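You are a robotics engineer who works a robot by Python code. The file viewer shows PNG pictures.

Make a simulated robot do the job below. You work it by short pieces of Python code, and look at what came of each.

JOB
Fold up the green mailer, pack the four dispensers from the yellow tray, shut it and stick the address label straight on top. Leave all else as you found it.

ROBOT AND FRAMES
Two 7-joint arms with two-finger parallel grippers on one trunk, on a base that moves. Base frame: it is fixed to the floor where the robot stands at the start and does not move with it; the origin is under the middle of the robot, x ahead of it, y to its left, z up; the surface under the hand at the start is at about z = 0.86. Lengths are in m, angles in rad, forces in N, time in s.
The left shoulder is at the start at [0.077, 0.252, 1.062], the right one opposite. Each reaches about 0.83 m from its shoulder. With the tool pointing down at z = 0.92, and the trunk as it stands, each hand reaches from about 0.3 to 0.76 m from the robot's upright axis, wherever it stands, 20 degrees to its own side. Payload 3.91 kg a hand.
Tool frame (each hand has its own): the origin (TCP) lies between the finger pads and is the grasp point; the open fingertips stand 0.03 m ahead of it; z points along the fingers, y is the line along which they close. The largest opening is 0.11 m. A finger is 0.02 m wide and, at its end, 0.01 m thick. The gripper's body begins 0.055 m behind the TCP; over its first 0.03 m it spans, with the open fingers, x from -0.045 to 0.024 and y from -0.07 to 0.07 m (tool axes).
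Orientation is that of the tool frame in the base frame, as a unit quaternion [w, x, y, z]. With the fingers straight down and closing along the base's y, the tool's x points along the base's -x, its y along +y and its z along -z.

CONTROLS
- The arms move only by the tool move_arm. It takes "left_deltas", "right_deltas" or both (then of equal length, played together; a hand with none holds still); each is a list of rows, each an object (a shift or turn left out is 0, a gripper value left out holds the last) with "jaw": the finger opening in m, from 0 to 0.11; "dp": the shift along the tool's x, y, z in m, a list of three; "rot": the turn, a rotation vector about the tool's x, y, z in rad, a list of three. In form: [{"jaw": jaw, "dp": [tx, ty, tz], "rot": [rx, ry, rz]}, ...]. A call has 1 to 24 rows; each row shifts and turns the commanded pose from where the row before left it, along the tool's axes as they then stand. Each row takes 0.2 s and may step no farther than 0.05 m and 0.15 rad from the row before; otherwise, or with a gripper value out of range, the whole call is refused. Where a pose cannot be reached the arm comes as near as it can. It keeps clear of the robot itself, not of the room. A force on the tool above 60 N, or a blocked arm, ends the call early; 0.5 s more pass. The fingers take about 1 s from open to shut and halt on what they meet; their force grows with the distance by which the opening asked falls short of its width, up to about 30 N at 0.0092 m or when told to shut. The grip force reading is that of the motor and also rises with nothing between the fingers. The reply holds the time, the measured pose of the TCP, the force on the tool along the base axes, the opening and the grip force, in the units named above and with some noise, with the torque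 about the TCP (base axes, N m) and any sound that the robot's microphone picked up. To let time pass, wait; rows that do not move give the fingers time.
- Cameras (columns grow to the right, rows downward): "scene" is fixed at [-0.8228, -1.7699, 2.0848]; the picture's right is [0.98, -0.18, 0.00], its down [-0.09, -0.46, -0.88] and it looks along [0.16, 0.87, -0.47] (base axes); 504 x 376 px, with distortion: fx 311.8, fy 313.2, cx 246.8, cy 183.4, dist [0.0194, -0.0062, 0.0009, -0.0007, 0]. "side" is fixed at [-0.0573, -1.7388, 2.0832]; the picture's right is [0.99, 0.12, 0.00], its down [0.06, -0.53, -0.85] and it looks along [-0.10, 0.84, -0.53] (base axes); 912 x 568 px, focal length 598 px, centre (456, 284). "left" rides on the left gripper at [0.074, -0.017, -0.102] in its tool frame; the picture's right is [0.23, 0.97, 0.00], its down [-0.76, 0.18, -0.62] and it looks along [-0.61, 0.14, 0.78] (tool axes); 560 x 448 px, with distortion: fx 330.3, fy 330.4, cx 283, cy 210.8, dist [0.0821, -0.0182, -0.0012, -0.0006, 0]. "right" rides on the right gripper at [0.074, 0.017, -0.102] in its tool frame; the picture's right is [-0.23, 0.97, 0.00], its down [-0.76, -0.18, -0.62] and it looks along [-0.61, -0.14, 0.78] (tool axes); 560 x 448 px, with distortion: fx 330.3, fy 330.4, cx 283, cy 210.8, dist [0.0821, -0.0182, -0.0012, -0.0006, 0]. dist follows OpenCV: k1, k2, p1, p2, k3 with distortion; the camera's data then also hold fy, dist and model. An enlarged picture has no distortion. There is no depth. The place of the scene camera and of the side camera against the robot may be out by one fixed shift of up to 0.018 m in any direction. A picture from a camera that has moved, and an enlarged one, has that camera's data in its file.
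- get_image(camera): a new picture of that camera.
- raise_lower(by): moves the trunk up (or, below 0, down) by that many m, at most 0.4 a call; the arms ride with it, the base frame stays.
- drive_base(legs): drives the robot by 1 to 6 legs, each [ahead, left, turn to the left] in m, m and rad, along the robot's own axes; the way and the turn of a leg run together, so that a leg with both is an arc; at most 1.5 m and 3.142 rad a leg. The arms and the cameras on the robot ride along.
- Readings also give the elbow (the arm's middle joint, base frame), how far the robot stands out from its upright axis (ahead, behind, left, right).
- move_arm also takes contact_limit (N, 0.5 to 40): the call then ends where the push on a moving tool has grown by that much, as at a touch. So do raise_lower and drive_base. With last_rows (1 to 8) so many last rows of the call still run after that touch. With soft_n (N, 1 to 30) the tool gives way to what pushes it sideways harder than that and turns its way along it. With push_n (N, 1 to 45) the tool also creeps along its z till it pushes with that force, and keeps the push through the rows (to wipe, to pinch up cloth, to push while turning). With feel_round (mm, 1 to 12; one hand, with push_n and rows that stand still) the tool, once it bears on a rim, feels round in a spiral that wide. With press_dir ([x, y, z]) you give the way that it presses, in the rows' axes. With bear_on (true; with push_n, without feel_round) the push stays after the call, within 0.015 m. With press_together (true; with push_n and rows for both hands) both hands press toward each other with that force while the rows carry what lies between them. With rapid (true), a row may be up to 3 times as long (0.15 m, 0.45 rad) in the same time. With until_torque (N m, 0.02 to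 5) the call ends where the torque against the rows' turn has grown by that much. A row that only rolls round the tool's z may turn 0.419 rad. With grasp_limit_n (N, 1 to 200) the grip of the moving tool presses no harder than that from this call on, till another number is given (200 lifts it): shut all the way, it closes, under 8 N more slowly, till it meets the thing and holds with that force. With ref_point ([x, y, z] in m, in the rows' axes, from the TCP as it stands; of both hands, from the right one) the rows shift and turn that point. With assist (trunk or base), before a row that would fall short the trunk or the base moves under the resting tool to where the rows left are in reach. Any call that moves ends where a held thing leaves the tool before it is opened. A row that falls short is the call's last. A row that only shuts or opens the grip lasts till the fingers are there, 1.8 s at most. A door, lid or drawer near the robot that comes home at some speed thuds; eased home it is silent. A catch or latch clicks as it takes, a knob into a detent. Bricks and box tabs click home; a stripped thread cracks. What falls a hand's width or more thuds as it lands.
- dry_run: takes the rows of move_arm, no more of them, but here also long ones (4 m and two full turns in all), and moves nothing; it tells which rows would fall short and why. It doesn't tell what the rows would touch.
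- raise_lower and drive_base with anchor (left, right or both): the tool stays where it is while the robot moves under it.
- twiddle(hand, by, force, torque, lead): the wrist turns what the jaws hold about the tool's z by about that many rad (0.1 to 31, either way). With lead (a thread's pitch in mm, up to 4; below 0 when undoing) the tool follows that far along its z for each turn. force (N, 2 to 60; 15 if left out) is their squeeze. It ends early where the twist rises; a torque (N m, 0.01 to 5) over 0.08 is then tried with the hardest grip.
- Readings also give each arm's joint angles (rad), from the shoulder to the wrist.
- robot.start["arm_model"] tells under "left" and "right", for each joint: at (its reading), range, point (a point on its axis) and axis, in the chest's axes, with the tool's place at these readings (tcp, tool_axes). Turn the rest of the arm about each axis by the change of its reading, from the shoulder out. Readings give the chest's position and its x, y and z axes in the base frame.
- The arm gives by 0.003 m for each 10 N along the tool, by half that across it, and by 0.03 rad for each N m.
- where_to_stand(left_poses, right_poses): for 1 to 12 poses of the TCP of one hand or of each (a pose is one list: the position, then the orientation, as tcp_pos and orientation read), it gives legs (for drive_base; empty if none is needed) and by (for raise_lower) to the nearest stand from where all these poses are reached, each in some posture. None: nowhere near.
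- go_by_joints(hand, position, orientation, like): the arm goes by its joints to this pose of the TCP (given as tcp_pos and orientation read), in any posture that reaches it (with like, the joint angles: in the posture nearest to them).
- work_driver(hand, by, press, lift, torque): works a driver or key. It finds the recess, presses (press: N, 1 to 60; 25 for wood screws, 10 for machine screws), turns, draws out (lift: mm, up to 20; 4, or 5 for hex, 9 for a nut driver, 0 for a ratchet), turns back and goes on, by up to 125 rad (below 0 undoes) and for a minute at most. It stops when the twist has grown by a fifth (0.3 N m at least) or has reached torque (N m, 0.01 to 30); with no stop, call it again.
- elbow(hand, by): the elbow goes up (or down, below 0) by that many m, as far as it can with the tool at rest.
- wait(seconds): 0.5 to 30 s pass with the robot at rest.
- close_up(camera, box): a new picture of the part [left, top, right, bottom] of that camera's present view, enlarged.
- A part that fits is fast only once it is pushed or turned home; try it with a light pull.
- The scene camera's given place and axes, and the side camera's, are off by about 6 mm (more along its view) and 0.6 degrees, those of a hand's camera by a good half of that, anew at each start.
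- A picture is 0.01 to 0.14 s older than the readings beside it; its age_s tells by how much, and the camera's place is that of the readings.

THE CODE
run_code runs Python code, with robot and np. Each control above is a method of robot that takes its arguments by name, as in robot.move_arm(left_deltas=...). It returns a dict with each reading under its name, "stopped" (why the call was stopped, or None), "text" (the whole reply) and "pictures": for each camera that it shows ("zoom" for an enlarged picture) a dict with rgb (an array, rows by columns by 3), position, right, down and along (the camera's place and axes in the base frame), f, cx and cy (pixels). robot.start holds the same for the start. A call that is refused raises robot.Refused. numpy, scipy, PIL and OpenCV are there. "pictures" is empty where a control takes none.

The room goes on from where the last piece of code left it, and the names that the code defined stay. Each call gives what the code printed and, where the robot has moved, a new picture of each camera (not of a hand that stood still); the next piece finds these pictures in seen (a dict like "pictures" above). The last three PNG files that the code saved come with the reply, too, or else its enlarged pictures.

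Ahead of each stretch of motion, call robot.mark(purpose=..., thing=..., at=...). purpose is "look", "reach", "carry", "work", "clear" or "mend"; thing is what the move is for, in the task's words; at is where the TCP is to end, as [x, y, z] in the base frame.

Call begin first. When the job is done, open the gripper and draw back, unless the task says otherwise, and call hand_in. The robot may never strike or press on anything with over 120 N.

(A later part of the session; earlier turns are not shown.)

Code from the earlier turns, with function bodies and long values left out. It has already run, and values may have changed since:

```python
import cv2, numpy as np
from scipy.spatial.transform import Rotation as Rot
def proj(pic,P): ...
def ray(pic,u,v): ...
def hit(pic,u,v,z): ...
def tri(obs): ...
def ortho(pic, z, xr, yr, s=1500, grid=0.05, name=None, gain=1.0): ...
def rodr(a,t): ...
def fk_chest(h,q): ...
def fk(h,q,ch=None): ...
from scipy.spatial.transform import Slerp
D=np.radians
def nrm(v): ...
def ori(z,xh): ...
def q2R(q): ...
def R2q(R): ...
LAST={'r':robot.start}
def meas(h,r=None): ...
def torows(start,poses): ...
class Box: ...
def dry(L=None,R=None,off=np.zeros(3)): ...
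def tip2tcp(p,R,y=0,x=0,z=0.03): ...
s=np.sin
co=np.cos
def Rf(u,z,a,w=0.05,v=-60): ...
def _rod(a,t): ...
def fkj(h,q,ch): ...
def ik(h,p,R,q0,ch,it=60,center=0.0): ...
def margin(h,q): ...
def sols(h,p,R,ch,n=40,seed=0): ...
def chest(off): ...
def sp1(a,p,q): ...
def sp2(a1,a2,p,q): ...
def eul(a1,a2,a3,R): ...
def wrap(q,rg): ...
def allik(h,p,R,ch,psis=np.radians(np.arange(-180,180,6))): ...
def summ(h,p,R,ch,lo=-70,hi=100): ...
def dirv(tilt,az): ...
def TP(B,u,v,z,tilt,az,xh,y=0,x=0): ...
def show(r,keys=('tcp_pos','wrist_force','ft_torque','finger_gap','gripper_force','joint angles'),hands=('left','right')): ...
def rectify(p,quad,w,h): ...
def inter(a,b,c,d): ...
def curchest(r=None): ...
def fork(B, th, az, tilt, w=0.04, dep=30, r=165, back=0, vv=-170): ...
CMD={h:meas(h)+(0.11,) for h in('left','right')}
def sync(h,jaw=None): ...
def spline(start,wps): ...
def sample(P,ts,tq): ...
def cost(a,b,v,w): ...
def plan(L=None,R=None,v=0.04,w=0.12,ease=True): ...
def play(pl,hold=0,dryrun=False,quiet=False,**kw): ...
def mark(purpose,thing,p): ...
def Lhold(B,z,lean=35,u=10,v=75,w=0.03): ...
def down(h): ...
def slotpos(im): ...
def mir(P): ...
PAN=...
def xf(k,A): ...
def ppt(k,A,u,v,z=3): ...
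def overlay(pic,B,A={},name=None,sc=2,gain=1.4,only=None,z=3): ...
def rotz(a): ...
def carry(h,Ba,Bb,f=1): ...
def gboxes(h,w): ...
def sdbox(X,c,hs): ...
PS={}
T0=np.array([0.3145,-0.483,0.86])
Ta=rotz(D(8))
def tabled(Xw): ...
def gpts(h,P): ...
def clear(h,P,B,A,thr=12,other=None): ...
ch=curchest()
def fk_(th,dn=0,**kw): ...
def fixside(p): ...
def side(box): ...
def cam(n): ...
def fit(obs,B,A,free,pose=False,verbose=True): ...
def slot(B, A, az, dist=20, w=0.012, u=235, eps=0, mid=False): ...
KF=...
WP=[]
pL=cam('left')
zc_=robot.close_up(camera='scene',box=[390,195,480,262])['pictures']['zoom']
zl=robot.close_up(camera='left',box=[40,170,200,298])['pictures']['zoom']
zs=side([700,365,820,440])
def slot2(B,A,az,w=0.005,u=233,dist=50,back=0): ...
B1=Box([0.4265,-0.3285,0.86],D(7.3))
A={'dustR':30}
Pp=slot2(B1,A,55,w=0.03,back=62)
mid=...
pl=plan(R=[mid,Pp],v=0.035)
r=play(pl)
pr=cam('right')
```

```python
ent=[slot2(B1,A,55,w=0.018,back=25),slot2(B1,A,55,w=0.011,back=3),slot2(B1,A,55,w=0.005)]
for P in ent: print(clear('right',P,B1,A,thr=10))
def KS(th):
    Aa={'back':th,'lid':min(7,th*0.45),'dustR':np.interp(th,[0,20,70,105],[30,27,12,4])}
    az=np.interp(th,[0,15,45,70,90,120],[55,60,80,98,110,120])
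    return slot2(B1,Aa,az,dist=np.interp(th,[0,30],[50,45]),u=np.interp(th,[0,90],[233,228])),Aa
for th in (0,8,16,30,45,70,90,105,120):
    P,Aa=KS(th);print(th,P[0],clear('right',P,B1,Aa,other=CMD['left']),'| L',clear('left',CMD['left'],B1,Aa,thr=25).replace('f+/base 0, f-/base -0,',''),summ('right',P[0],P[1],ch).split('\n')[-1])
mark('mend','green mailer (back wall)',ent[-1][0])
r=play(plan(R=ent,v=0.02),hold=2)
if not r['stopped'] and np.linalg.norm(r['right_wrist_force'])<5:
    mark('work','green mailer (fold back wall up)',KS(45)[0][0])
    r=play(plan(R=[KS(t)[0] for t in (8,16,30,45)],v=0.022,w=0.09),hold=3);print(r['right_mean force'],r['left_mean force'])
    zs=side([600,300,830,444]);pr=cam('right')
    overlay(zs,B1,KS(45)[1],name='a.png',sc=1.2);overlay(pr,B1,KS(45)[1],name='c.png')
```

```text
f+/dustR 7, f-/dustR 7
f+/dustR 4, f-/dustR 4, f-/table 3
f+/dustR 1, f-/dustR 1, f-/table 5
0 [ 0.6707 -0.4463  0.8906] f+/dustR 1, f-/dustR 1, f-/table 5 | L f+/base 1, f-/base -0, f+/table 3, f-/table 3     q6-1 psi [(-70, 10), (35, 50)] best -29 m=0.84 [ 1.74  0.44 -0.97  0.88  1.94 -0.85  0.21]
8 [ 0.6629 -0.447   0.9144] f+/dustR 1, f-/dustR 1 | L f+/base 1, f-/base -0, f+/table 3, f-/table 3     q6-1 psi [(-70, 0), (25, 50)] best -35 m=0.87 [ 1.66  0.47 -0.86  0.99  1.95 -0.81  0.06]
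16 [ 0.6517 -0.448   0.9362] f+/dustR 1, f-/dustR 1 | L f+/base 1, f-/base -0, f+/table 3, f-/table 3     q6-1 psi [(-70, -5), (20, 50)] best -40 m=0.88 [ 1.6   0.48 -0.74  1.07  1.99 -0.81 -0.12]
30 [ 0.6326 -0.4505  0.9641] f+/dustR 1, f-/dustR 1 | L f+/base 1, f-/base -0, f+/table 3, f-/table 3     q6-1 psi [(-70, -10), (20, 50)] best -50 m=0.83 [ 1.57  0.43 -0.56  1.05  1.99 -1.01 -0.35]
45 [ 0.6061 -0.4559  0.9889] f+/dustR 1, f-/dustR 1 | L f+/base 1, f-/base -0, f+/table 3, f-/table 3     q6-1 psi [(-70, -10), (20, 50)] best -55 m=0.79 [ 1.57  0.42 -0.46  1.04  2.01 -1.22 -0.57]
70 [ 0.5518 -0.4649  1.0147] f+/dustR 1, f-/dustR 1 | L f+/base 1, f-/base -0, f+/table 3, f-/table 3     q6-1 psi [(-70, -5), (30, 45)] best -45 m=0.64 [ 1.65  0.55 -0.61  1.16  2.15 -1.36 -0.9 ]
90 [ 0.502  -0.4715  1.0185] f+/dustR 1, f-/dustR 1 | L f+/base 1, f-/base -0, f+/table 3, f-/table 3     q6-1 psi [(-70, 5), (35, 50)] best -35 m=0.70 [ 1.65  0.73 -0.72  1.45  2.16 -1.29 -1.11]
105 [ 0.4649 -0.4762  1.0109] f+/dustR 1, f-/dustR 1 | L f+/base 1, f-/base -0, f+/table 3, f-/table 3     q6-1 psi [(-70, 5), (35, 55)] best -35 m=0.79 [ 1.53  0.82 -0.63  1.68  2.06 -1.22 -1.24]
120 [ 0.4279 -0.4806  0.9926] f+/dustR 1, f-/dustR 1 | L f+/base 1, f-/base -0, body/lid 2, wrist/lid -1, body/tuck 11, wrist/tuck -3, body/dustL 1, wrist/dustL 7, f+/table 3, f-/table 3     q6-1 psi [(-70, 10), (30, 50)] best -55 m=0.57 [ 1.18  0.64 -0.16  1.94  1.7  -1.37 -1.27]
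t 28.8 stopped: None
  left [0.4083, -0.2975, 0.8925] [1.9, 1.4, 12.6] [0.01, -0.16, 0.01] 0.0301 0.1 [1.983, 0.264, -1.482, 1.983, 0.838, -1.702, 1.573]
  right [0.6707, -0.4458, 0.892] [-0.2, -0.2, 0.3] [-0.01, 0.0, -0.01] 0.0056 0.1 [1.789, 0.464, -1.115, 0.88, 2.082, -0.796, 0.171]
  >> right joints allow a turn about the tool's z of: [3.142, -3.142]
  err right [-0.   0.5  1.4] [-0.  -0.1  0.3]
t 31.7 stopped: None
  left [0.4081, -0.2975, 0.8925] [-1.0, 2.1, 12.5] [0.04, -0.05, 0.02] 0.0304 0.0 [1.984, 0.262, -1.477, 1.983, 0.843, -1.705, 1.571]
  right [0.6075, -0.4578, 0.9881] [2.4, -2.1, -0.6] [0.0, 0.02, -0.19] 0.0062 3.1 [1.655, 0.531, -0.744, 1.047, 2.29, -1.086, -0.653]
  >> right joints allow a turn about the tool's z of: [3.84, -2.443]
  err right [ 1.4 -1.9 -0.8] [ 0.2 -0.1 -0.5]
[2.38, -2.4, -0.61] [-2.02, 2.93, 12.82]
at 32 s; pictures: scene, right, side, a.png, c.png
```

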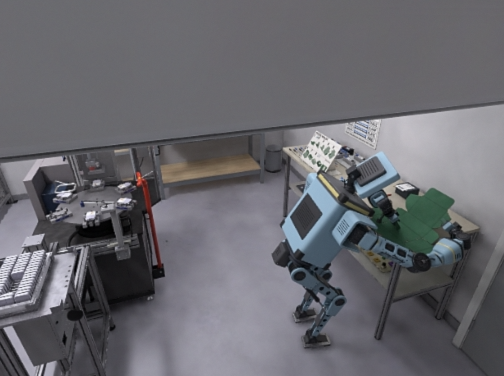

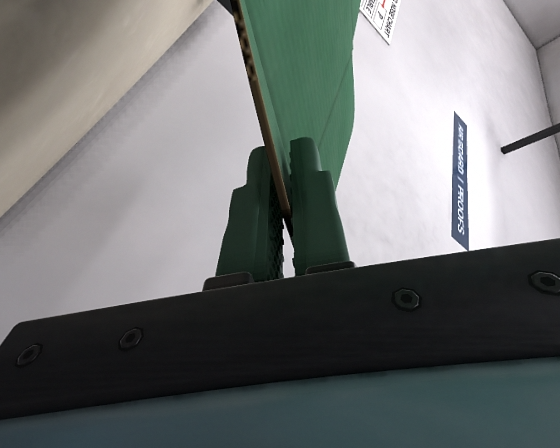

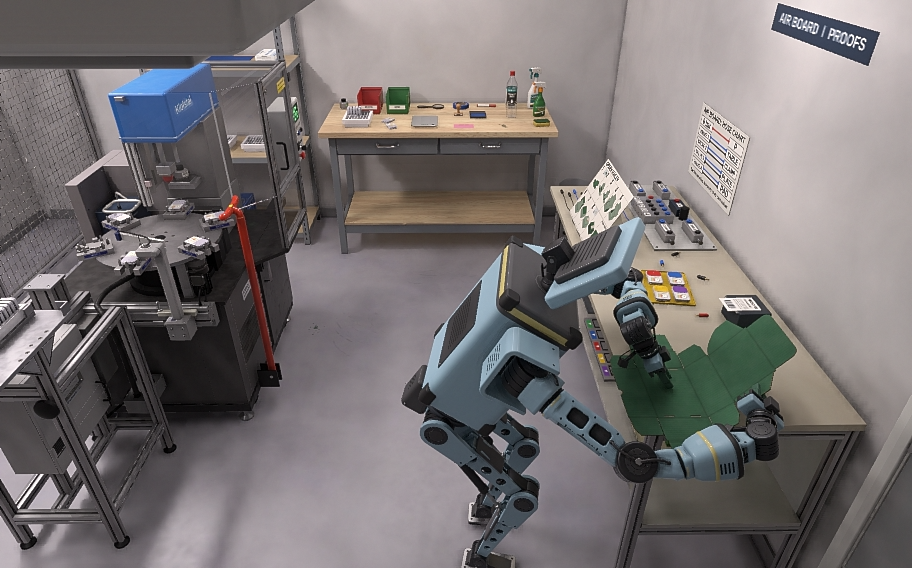

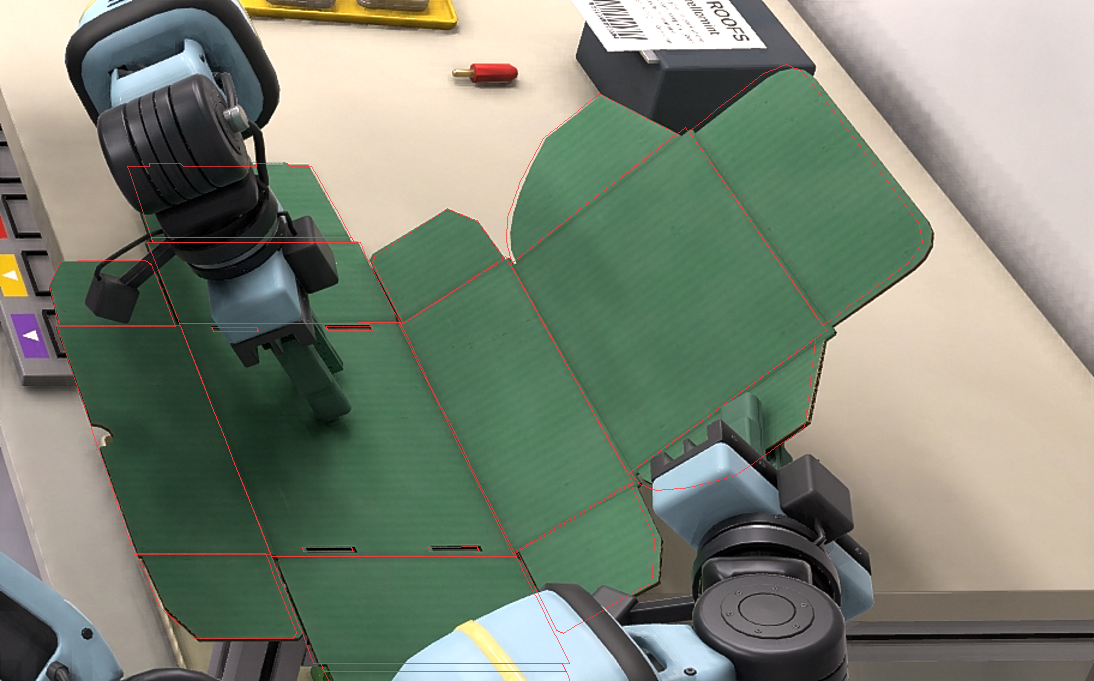

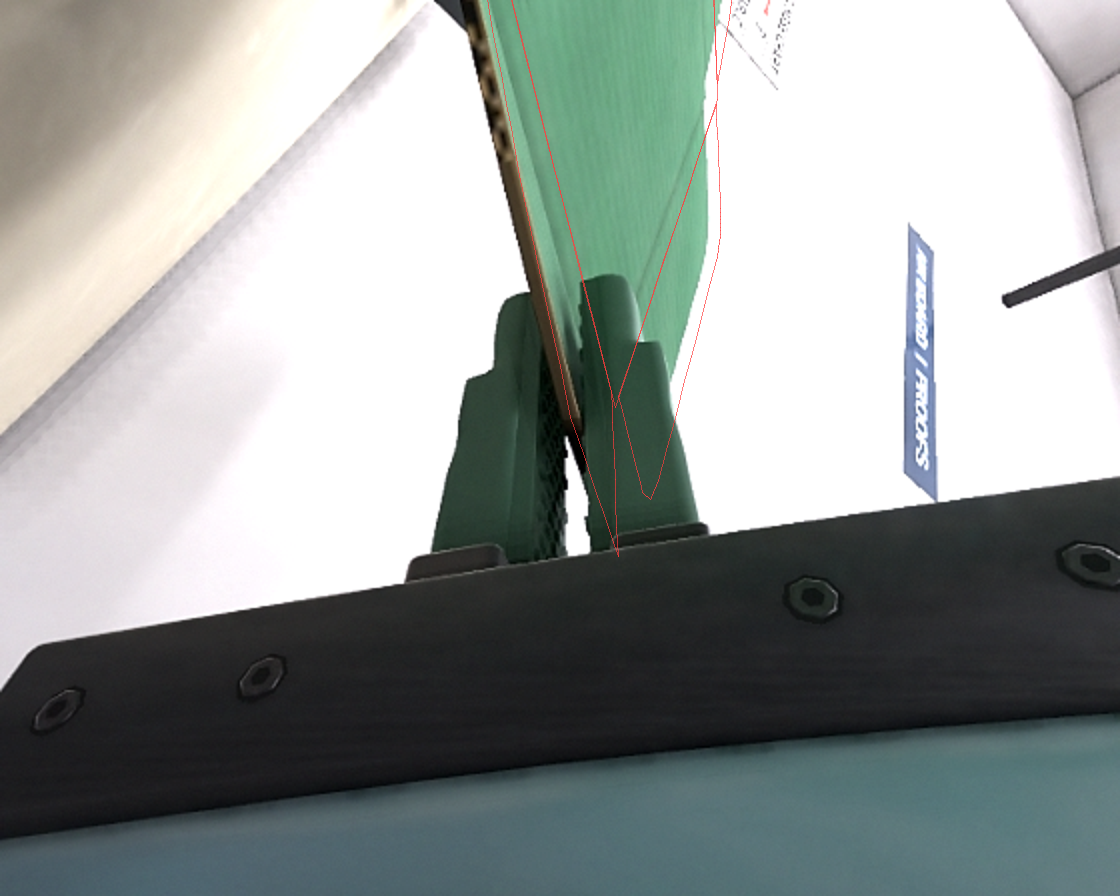

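```python
mark('work','green mailer (fold back wall up)',KS(107)[0][0])
r=play(plan(R=[KS(t)[0] for t in (57,70,82,95,107)],v=0.025,w=0.1),hold=3);print(r['right_mean force'],r['left_mean force'])
zs=side([600,280,830,424]);pL=cam('left')
overlay(zs,B1,KS(107)[1],name='a.png',sc=1.2);overlay(pL,B1,KS(107)[1],name='c.png')
```

```text
t 35.8 stopped: stopped in row 16 (right hand): the held thing left the tool; the commanded pose is now the measured one
  left [0.4081, -0.2974, 0.8925] [-0.8, 2.9, 12.2] [0.01, -0.08, 0.02] 0.0304 0.0 [1.986, 0.262, -1.477, 1.983, 0.843, -1.705, 1.571]
  right [0.4602, -0.4779, 1.0075] [0.4, -0.2, 2.3] [0.03, 0.0, -0.06] 0.0058 0.9 [1.527, 0.859, -0.653, 1.714, 2.077, -1.173, -1.276]
  >> right joints allow a turn about the tool's z of: [4.712, -1.745] | stopped in row 16 (right hand): the held thing left the tool; the commanded pose is now the measured one
  err right [ 0.4 -1.  -1.5] [ 0.1 -0.1 -0.1]
[0.52, -0.89, 2.2] [-0.8, 2.74, 12.42]
at 36 s; pictures: scene, right, side, a.png, c.png
```

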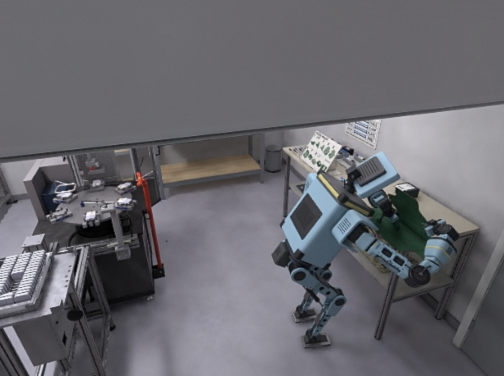

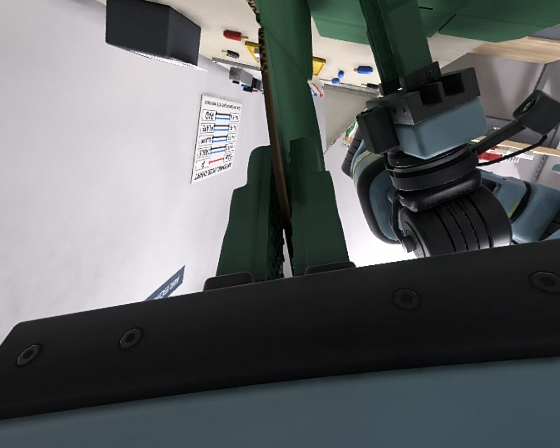

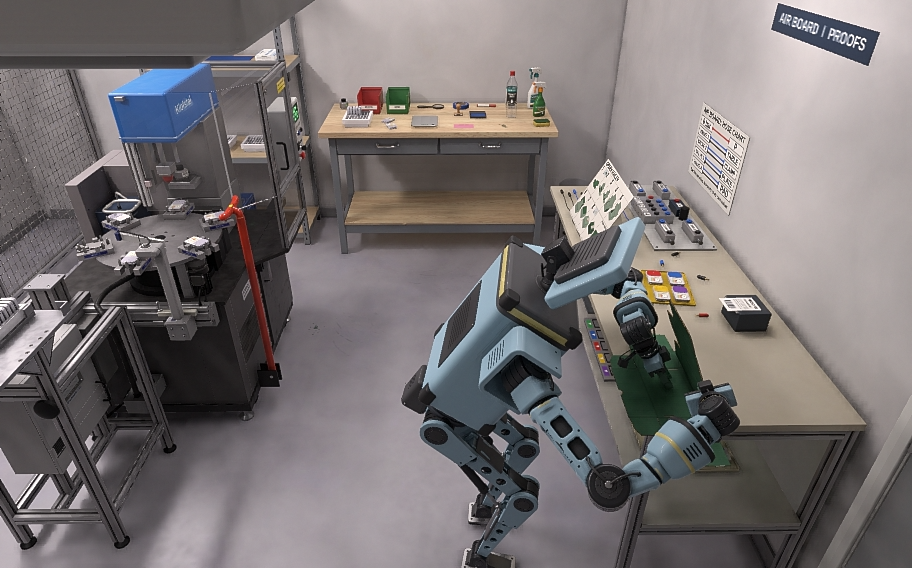

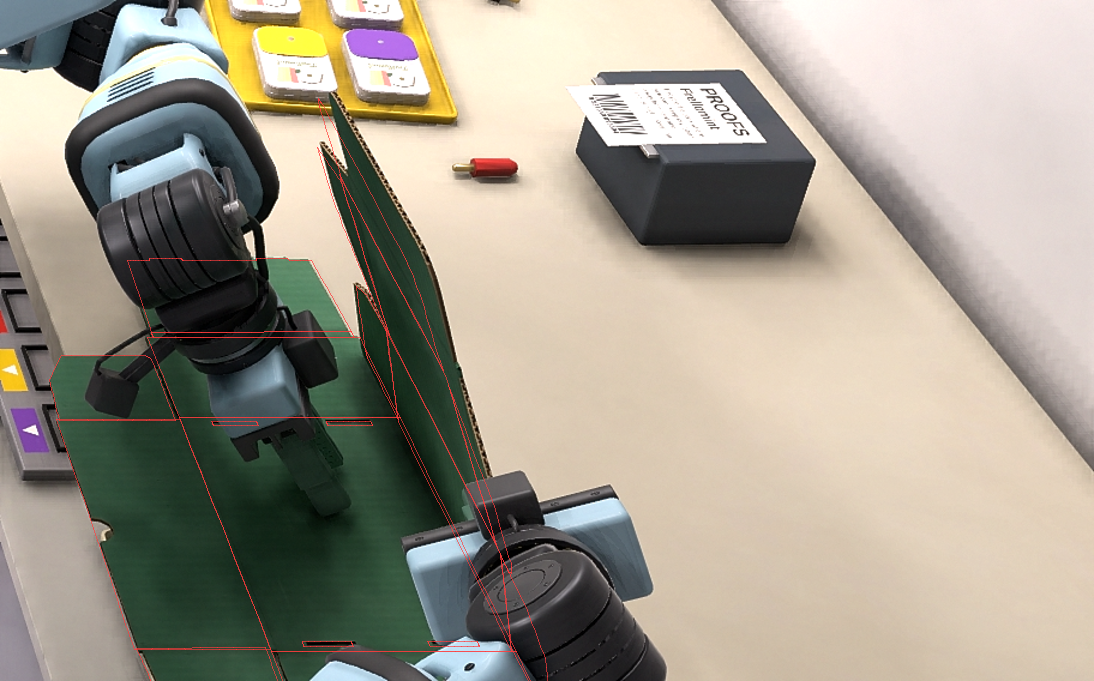

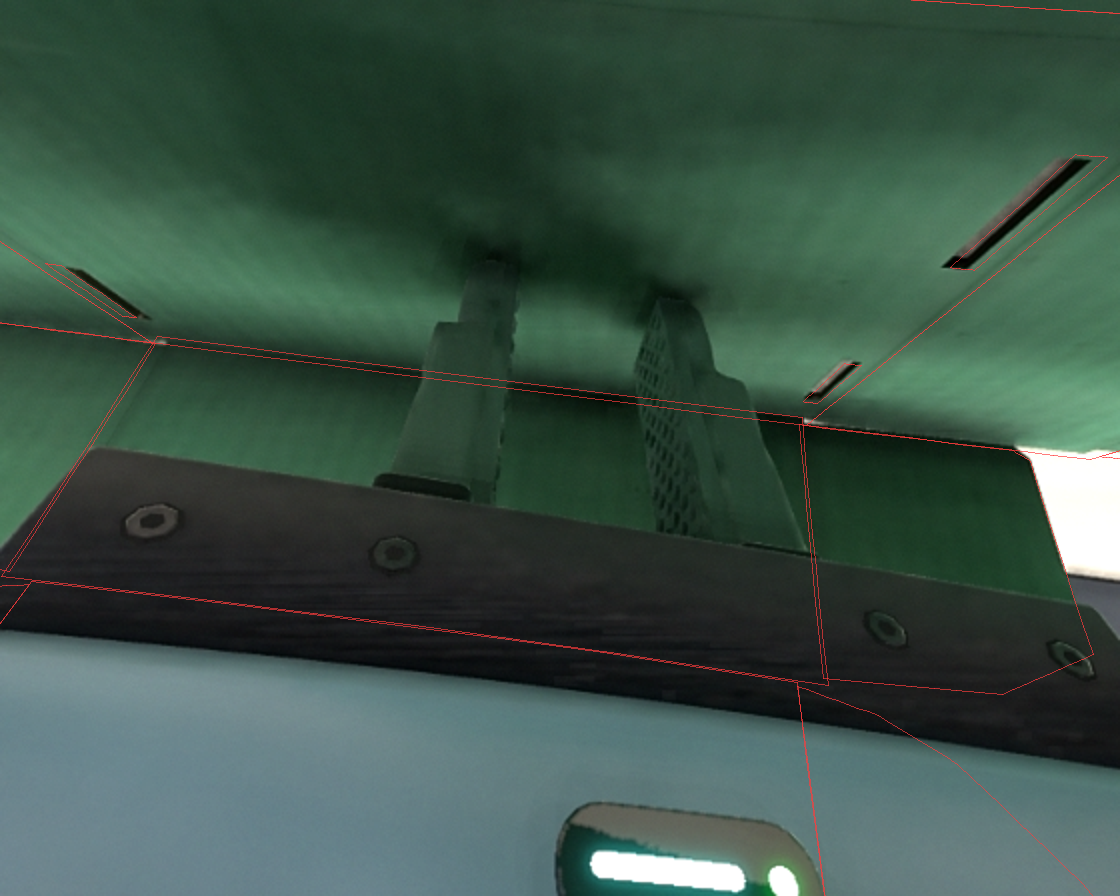

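```python
def KR(th,lid,phi,w,back=0): return slot2(B1,{'back':th,'lid':lid,'dustR':phi},np.interp(th,[70,90,120],[98,110,120]),w=w,dist=45,u=228,back=back)
CMD['right']=(CMD['right'][0],CMD['right'][1],0.005)
wp=[KR(98,3,-4,0.006),KR(90,1,-8,0.008),KR(86,0,0,0.05)]
mark('work','green mailer (fold back wall up)',wp[-1][0])
r=play(plan(R=wp,v=0.02,w=0.09),hold=3);print(r['right_mean force'],r['left_mean force'])
A={'back':88,'lid':0,'dustR':5}
zs=side([600,280,830,424]);pL=cam('left');pr=cam('right')
overlay(zs,B1,A,name='a.png',sc=1.2);overlay(pL,B1,A,name='b.png');overlay(pr,B1,A,name='c.png')
```

```text
t 38.2 stopped: None
  left [0.4082, -0.2975, 0.8925] [-0.7, 1.9, 12.0] [0.07, -0.08, 0.06] 0.0304 0.1 [1.986, 0.262, -1.477, 1.983, 0.843, -1.705, 1.571]
  right [0.528, -0.4689, 1.0191] [0.4, 0.1, -0.5] [-0.01, -0.03, 0.0] 0.0502 0.4 [1.78, 0.562, -0.752, 1.086, 2.213, -1.562, -1.11]
  >> right joints allow a turn about the tool's z of: [4.363, -1.92]
  err right [-1.2 -0.3 -0. ] [-0.4 -0.2  0. ]
[0.26, 0.2, -0.21] [-1.19, 2.19, 12.37]
at 38 s; pictures: scene, right, side, a.png, b.png, c.png
```

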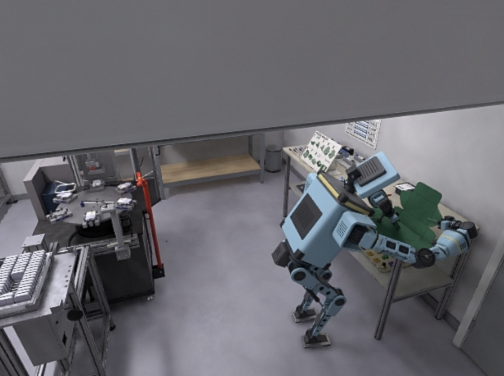

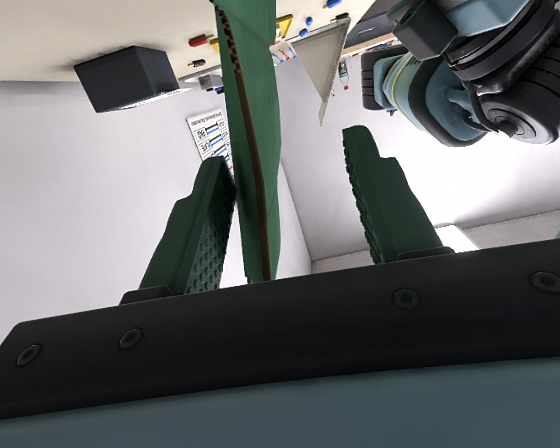

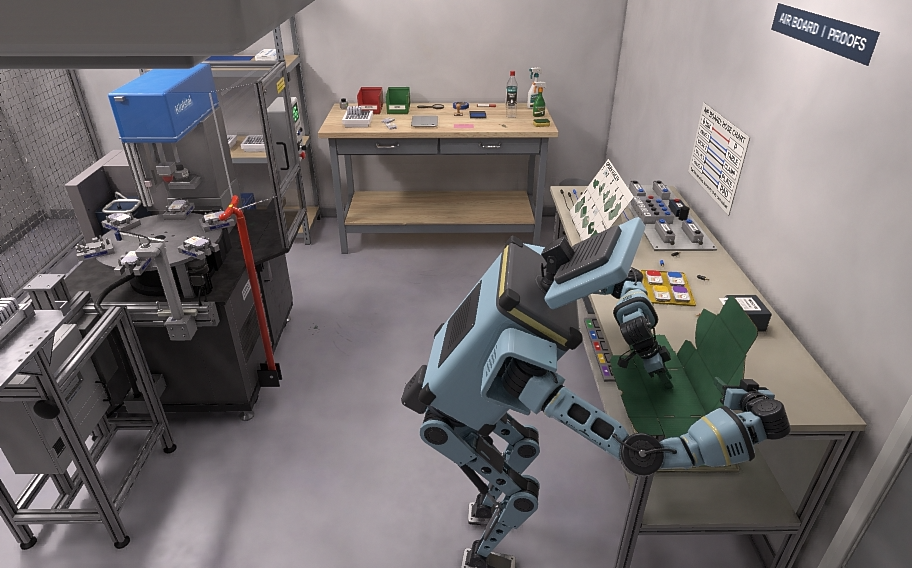

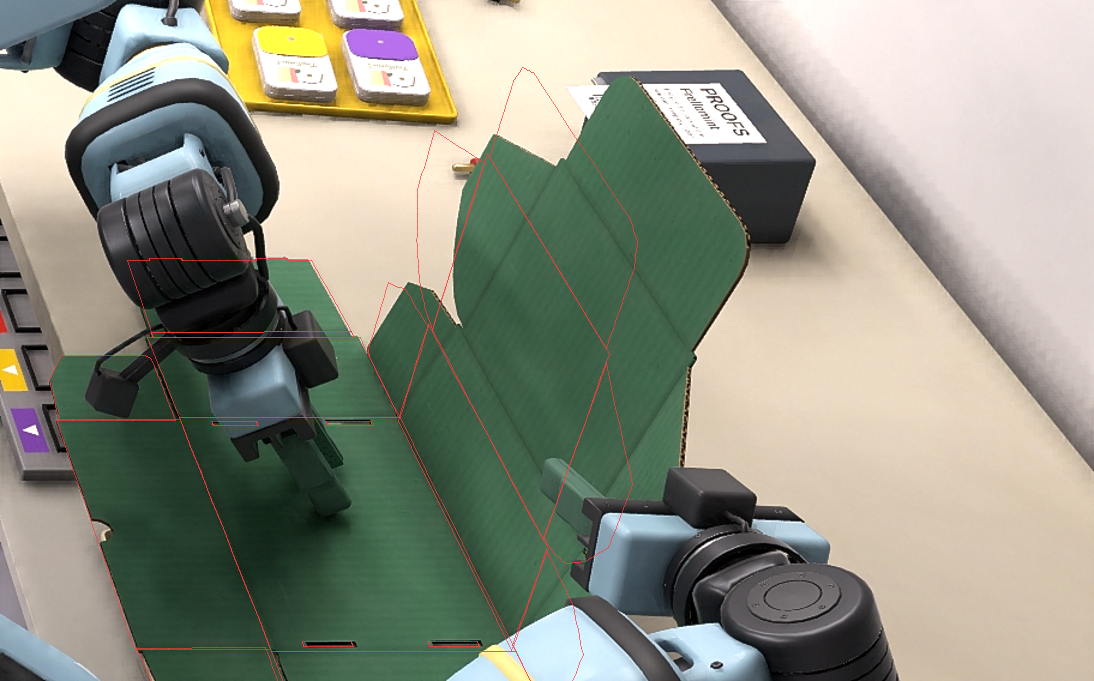

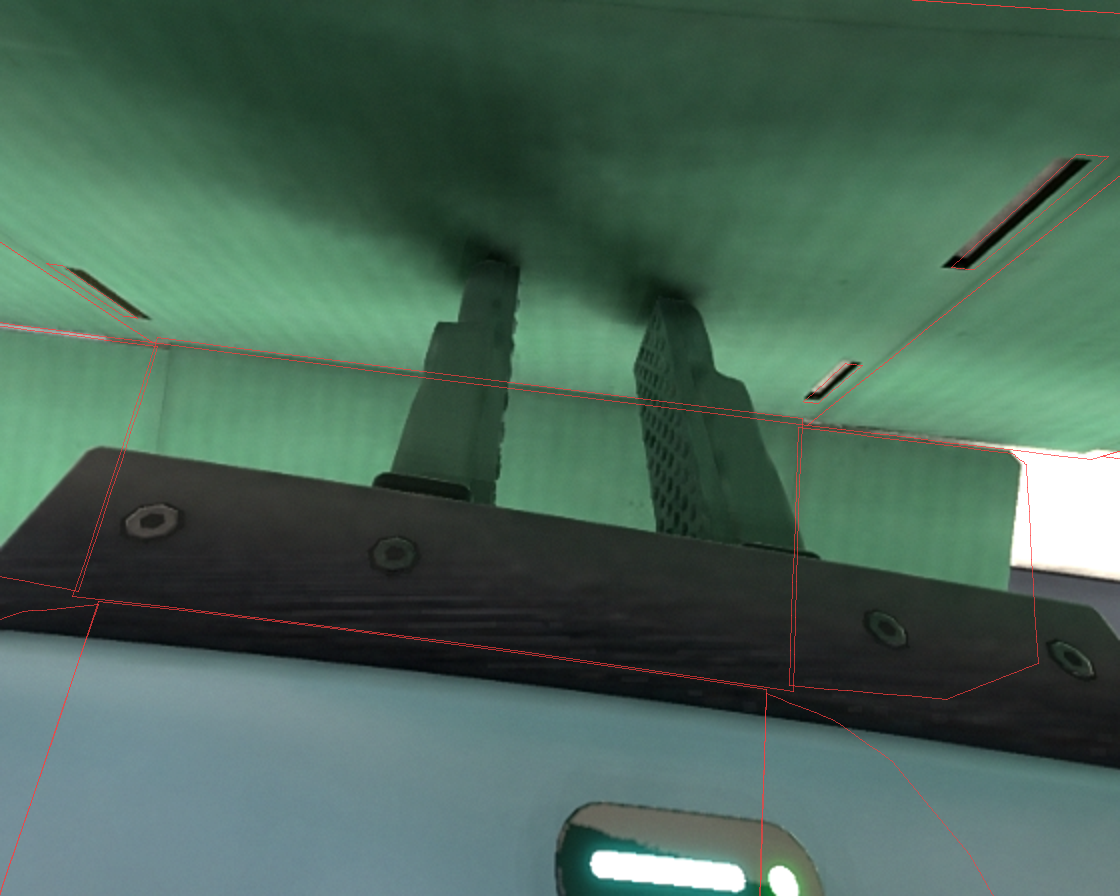

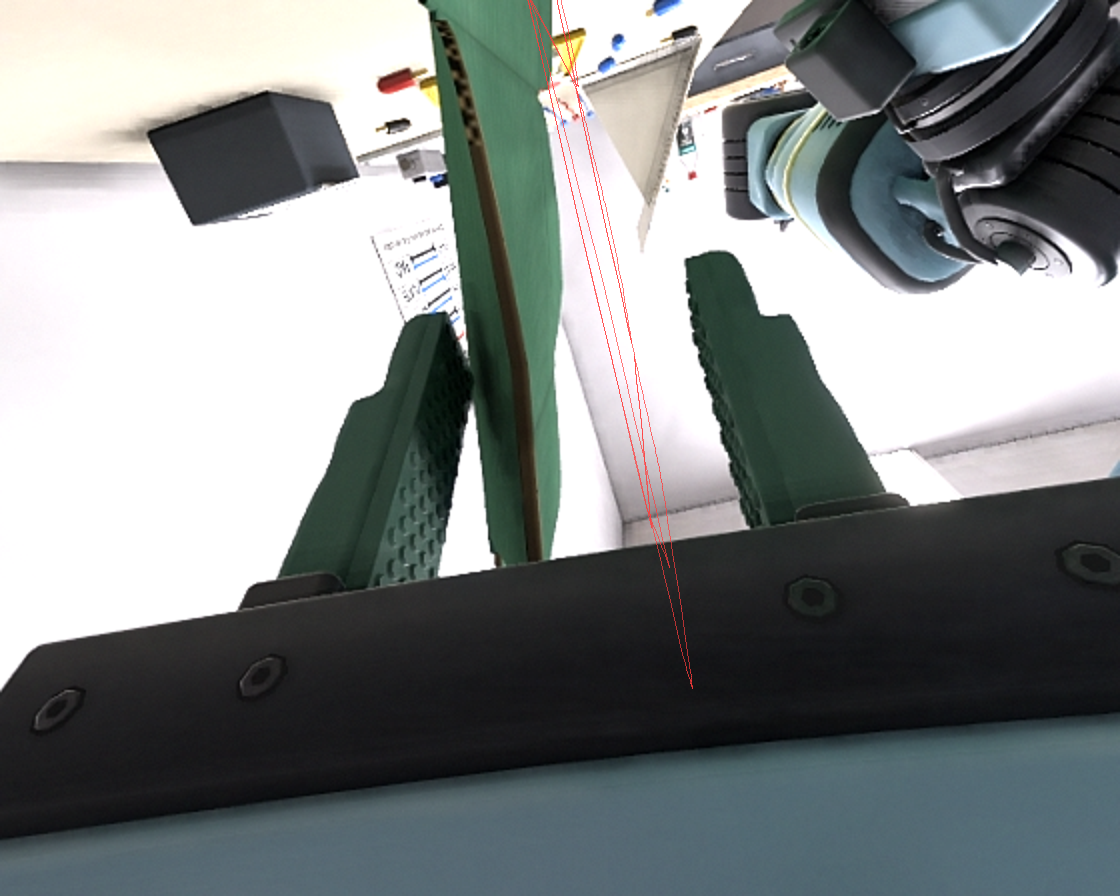

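```python
def armclear(h,q,B,A,ch_=None):
    p,R,J,pts=fkj(h,np.array(q),ch_ or curchest());a,b=pts[3],pts[5];out=[]
    X=np.array([a+(b-a)*t for t in np.linspace(0,1,20)])
    for k in PAN:
        Rk,t=xf(k,A);Y=B.c+((PS[k][::3]@Rk.T+t)/1000)@B.R.T
        d=np.linalg.norm(X[:,None]-Y[None],axis=2).min()*1000-58
        if d<25: out.append('fore/%s %.0f'%(k,d))
    d=tabled(X).min()-58
    if d<25: out.append('fore/table %.0f'%d)
    return ', '.join(out)
print('at 107:',armclear('right',[1.527,0.859,-0.653,1.714,2.077,-1.173,-1.276],B1,{'back':107}),fkj('right',np.array([1.527,0.859,-0.653,1.714,2.077,-1.173,-1.276]),curchest())[3][[3,5]])
pl_,Rl,_=CMD['left'];cL=B1.inv(pl_+Rl@[0.01,0,0.03]);print(cL)
Ol=B1.O(dirv(25,0),[-1,0,0])
def LP(u,v,z,O=Ol,w=0.03): return (tip2tcp(B1.P(u,v,z),O,x=0.01),O,w)
Lside=LP(0,250,3)
print(summ('left',Lside[0],Lside[1],curchest()))
def KO(th,phi=0,w=0.005,lid=4): 
    Aa={'back':th,'lid':lid,'dustR':phi}
    return slot2(B1,Aa,np.interp(th,[70,90,110,137],[98,112,124,138]),w=w,dist=45,u=np.interp(th,[90,137],[228,232])),Aa
q=np.array(LAST['r']['right_joint angles'])
for th in (78,90,105,120,135,143):
    P,Aa=KO(th);q,e,pts=ik('right',P[0],P[1],q,curchest())
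    print(th,P[0],P[1][:,2],clear('right',P,B1,Aa,thr=15),'| L',clear('left',Lside,B1,Aa,thr=25),'|',q.round(2),pts[3].round(2),armclear('right',q,B1,Aa))
```

```text
at 107:  [[ 0.1885 -0.7854  0.9522]
 [ 0.4368 -0.6525  1.0783]]
[-4.1287 32.9079  2.8561]

    q6+1 psi [(-30, 45)] best -10 m=0.26 [ 1.9   0.88 -1.3   2.25 -2.06  1.68 -1.73]
    q6-1 psi [(-30, 45)] best -10 m=0.26 [ 1.9   0.88 -1.3   2.25  1.08 -1.68  1.41]
78 [ 0.5456 -0.4667  1.0163] [-0.156   0.9599 -0.2329] f+/dustR 1, f-/dustR 1 | L f+/inL 0, f-/inL 0, f+/table 3, f-/table 3 | [ 1.8   0.5  -0.75  0.93  2.25 -1.6  -1.12] [ 0.28 -0.69  0.99] 
90 [ 0.5129 -0.4704  1.0201] [-0.0919  0.923  -0.3737] f+/dustR 1, f-/dustR 1 | L f+/inL 0, f-/inL 0, f+/table 3, f-/table 3 | [ 1.75  0.63 -0.75  1.24  2.16 -1.5  -1.16] [ 0.25 -0.73  0.98] 
105 [ 0.4714 -0.4751  1.0158] [ 0.0574  0.8715 -0.487 ] f+/dustR 1, f-/dustR 1 | L f+/inL 0, f-/inL 0, f+/table 3, f-/table 3 | [ 1.67  0.8  -0.73  1.61  2.03 -1.33 -1.19] [ 0.21 -0.77  0.97] 
120 [ 0.4319 -0.4793  1.0004] [ 0.252   0.8137 -0.5238] f+/dustR 1, f-/dustR 1 | L body/dustL 8, f+/inL 0, f-/inL 0, f+/table 3, f-/table 3 | [ 1.54  0.98 -0.69  1.95  1.85 -1.1  -1.21] [ 0.17 -0.81  0.97] 
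135 [ 0.3974 -0.4828  0.9747] [ 0.4604  0.747  -0.4795] f+/dustR 1, f-/dustR 1 | L body/dustL 8, f+/inL 0, f-/inL 0, f+/table 3, f-/table 3 | [ 1.37  1.16 -0.68  2.24  1.56 -0.81 -1.15] [ 0.11 -0.84  0.98] 
143 [ 0.3827 -0.4845  0.9568] [ 0.5332  0.7429 -0.4047] f+/dustR 1, f-/dustR 1 | L body/dustL 8, f+/inL 0, f-/inL 0, f+/table 3, f-/table 3 | [ 1.23  1.24 -0.67  2.33  1.4  -0.61 -1.16] [ 0.08 -0.85  0.98]
at 38 s; pictures: none, as the robot has not moved
```

```python
sync('left',0.03)
Oc=CMD['left'][1]
wp=[(CMD['left'][0]+[0,0.008,0.022],Oc,0.03),LP(-2,150,38,w=0.024),LP(0,248,24,w=0.02),LP(0,256,6,w=0.02)]
pl=plan(L=wp,v=0.042)
for P in pl['left']: print(B1.inv(P[0]),clear('left',P,B1,{'back':77},thr=15))
mark('reach','green mailer (hold it down)',LP(0,256,3)[0])
r=play(pl,quiet=True)
r=play({'left':[CMD['left']]*4},push_n=15,press_dir=down('left'),bear_on=True)
zs=side([600,280,830,424]);overlay(zs,B1,{'back':75,'lid':-2,'dustR':12},name='a.png',sc=1.2)
```

```text
[-13.4913  38.7048  51.6754] 
[-11.1446  62.8179  61.8312] 
[ -8.4361 101.4298  67.212 ] 
[ -6.0205 142.3541  69.3523] 
[ -4.4868 180.9735  68.3071] 
[ -3.8099 220.736   63.5945] 
[ -3.6115 248.8596  54.775 ] 
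[ -3.6155 256.      37.4154] f+/inL 3, f-/inL 3, f+/table 6, f-/table 6
t 41.4 stopped: None
  left [0.3922, -0.0733, 0.8939] [0.0, 1.0, 15.2] [0.09, -0.06, 0.03] 0.02 0.2 [1.963, 0.923, -1.37, 2.258, 1.094, -1.614, 1.408]
  right [0.528, -0.4693, 1.0189] [0.0, 0.7, 0.5] [0.04, -0.01, -0.01] 0.0502 0.2 [1.782, 0.562, -0.752, 1.084, 2.213, -1.562, -1.11]
  >> left joints allow a turn about the tool's z of: [4.538, -1.745]
  err left [ 1.8  1.7 -3.5] [-0.2 -0.5 -0.3]
at 41 s; pictures: scene, left, side, a.png
```

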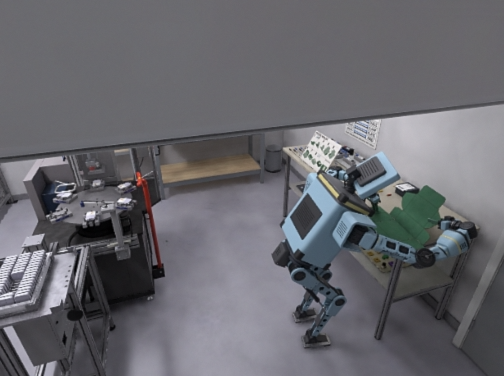

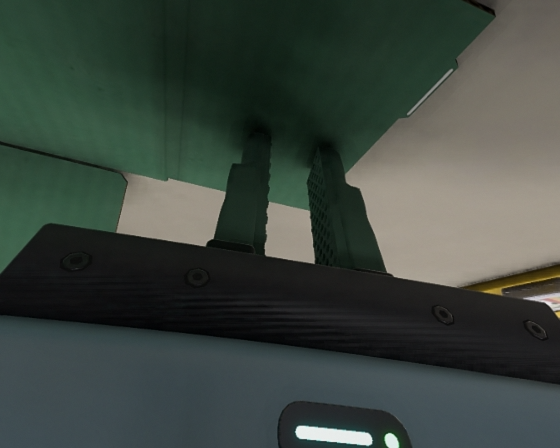

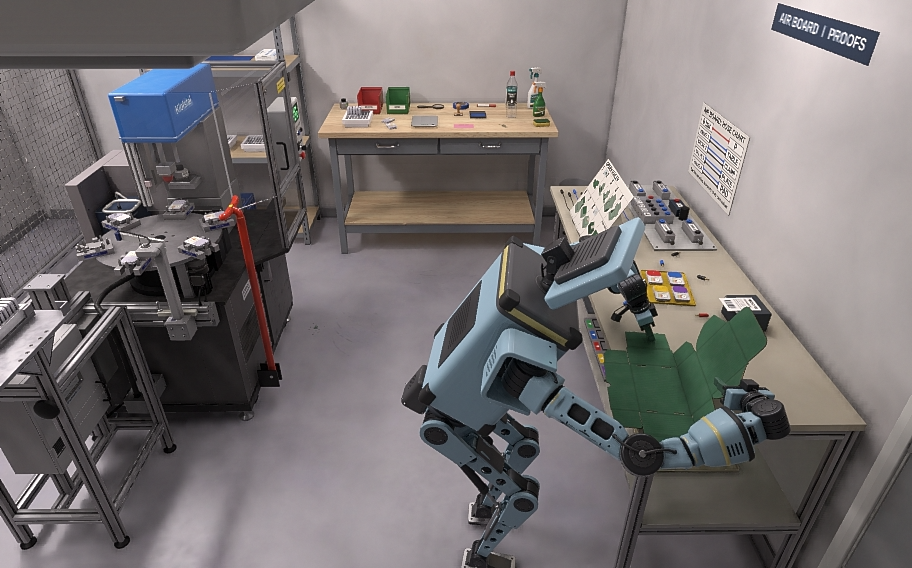

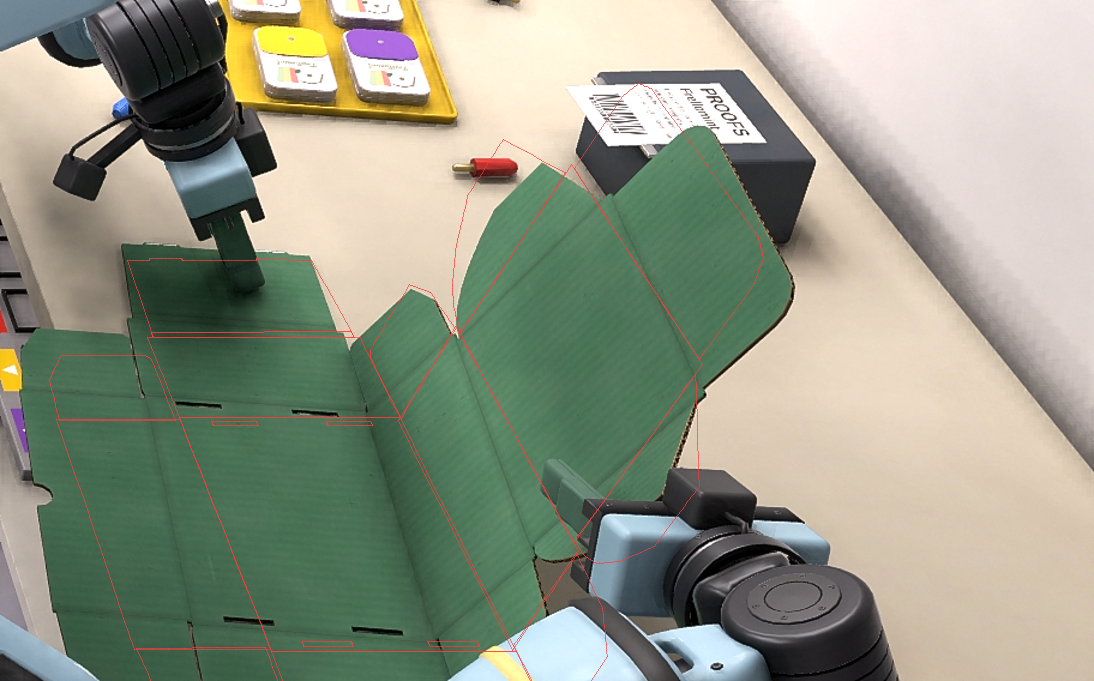

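```python
k=1/1.2
def O_(pic,lst,k=1.0): return [(pic,a,b,(np.array(c,float)+0.5)*k-0.5) for a,b,c in lst]
pr=cam('right');pL=cam('left')
obs=O_(zs,[('back',(154.5,105,3),(453,335)),('earBL',(136.5,172,3),(412,290)),('dustL',(261,170,3),(542,164)),('lid',(294,97.5,3),(609,194)),('lid',(294,-97.5,3),(703,394)),
('back',(154.5,-105,3),(536,560)),('base',(-73,107,3),(143,397)),('base',(-73,-107,3),(191,623)),('base',(-52.5,-101,3),(223,620)),('base',(52.5,-101,3),(402,632)),('base',(-52.5,101,3),(176,404)),('base',(52.5,101,3),(338,414)),('inL',(-65.5,278.5,3),(122,244)),('inL',(65.5,278.5,3),(309,255)),('front',(-154.5,-105,3),(53,611))],k)
B2,A2=fit(obs,B1,{'back':60,'lid':-2,'dustR':12},['back','lid'],pose=True)
overlay(zs,B2,A2,name='a.png',sc=1.2);overlay(pr,B2,A2,name='b.png');overlay(pL,B2,A2,name='c.png')
Rp,tp=xf('dustR',A2);P=CMD['right']
print('lower tip in flap coords',Rp.T@(B2.inv(P[0]+P[1]@[0,-0.025,0.03])-tp),'dir',Rp.T@B2.R.T@P[1][:,2],Rp.T@B2.R.T@P[1][:,1])
print('box in table frame',(B2.c-T0)@Ta*1000)
```

```text
{'back': 59.2, 'lid': 2.6, 'dustR': 12.0} [ 0.3942 -0.3174  0.86  ] 0.94 res mm [[0.6, 0.2], [0.0, 0.2], [-0.1, 0.1], [-0.5, 0.2], [-0.1, 1.2], [-0.5, -0.7], [0.1, -0.7], [-0.0, 0.1], [0.7, -0.8], [0.4, 0.2], [-0.1, -0.1], [-0.0, 0.8], [-0.3, -0.3], [-0.2, 0.4], [0.2, -0.4]]
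lower tip in flap coords [ 240.5075 -122.1962   -1.4783] dir [-0.3256  0.9308  0.1661] [-0.407  -0.2965  0.864 ]
box in table frame [101.976  152.8537   0.    ]
at 41 s; pictures: a.png, b.png, c.png
```

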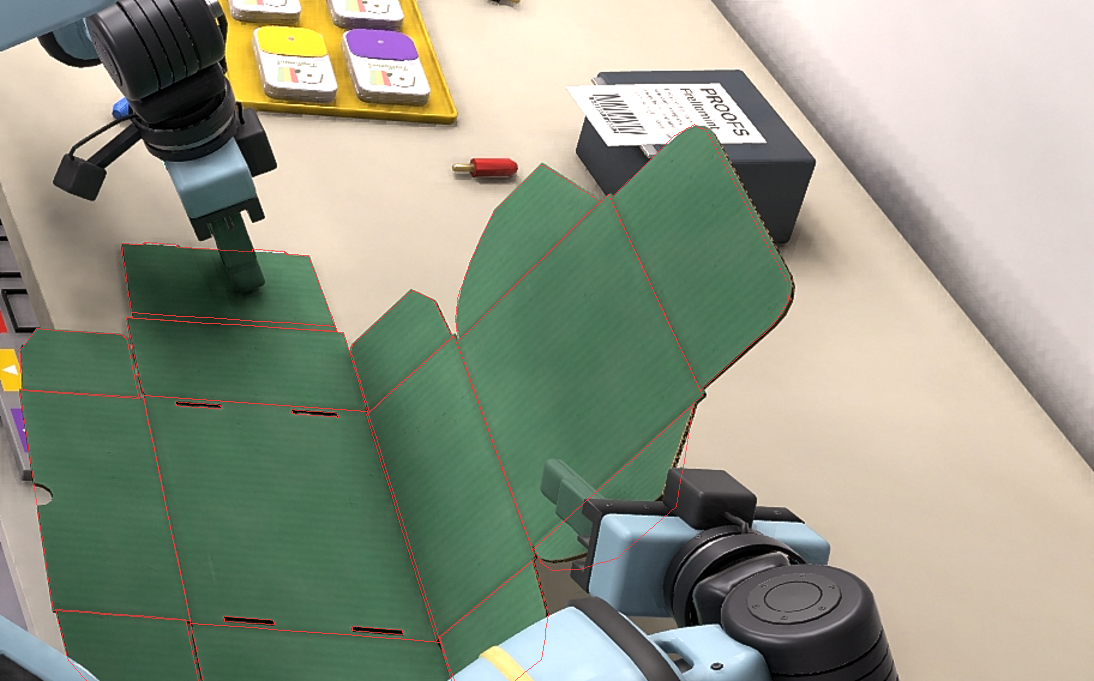

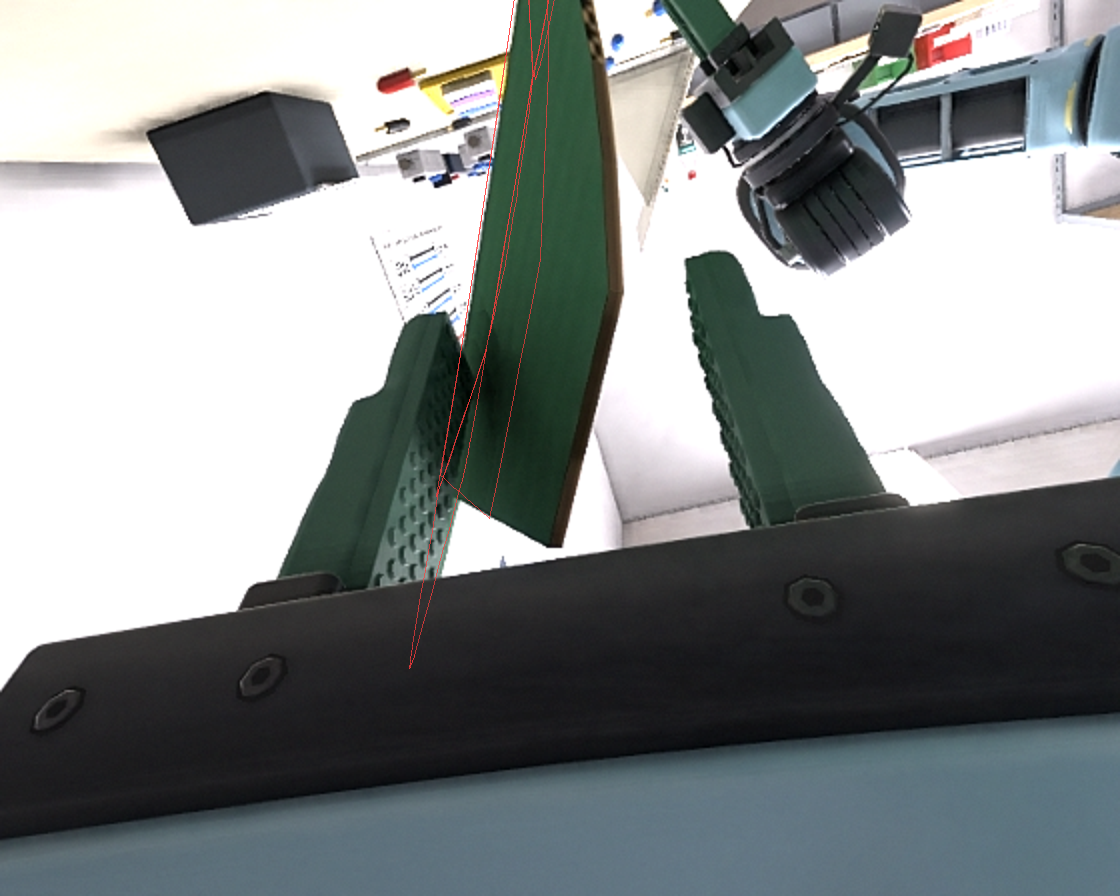

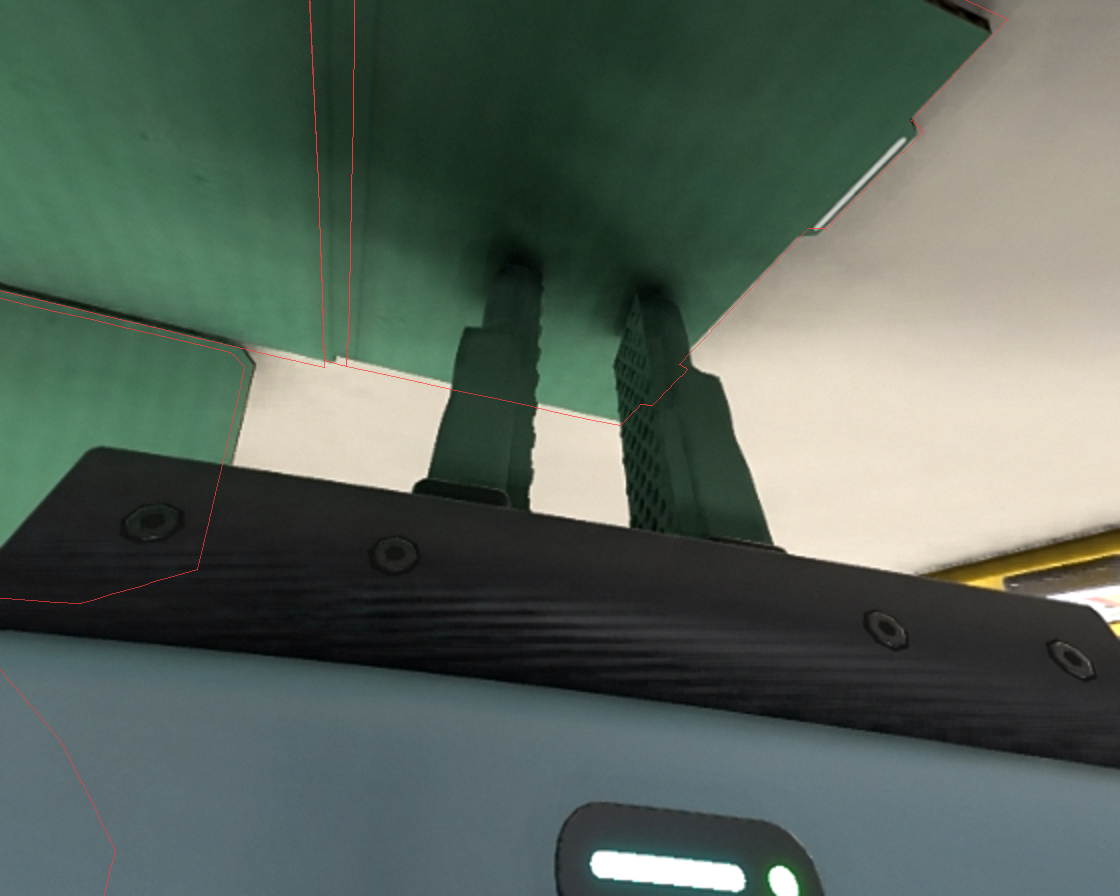

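```python
import os
print(sorted(os.listdir('.'))[-30:])
pr_now=pr
fit(O_(pr,[('dustR',(261,-170,0),(552,546)),('dustR',(215,-170,0),(609,292)),('dustR',(215,-170,3),(623,292))],0.5),B2,A2,['dustR'])
# earlier picture was taken from the same hand pose
fit(O_(pr,[('dustR',(215,-170,0),(511,365)),('dustR',(215,-170,3),(527,365)),('dustR',(187,-151,3),(484,148)),('lid',(156,-97.5,0),(436,15))],0.5)+O_(zs,[('back',(154.5,105,3),(458,325)),('earBL',(136.5,172,3),(408,283)),('dustL',(261,170,3),(494,135)),('lid',(294,97.5,3),(563,158)),('lid',(294,-97.5,3),(693,360))],1/1.2),B1,{'back':76,'lid':0,'dustR':12},['back','lid','dustR'])
```

```text
['.link', '.mark', '.new', '.shown', 'a.png', 'b.png', 'c.png', 'now.json', 'pics', 'printed.txt']
{'back': 59.2, 'lid': 2.6, 'dustR': 23.9} [ 0.3942 -0.3174  0.86  ] 0.94 res mm [[0.1, -4.9], [-0.0, -3.3], [0.2, -2.9]]
{'back': 75.4, 'lid': 0.1, 'dustR': 18.1} [ 0.4265 -0.3285  0.86  ] 7.3 res mm [[-0.8, -3.1], [-0.5, -3.4], [1.9, 2.4], [-0.3, -0.7], [-2.1, 1.2], [0.4, 1.3], [1.3, 2.1], [-0.7, 2.7], [-0.9, 1.5]]
at 41 s; pictures: none, as the robot has not moved
```

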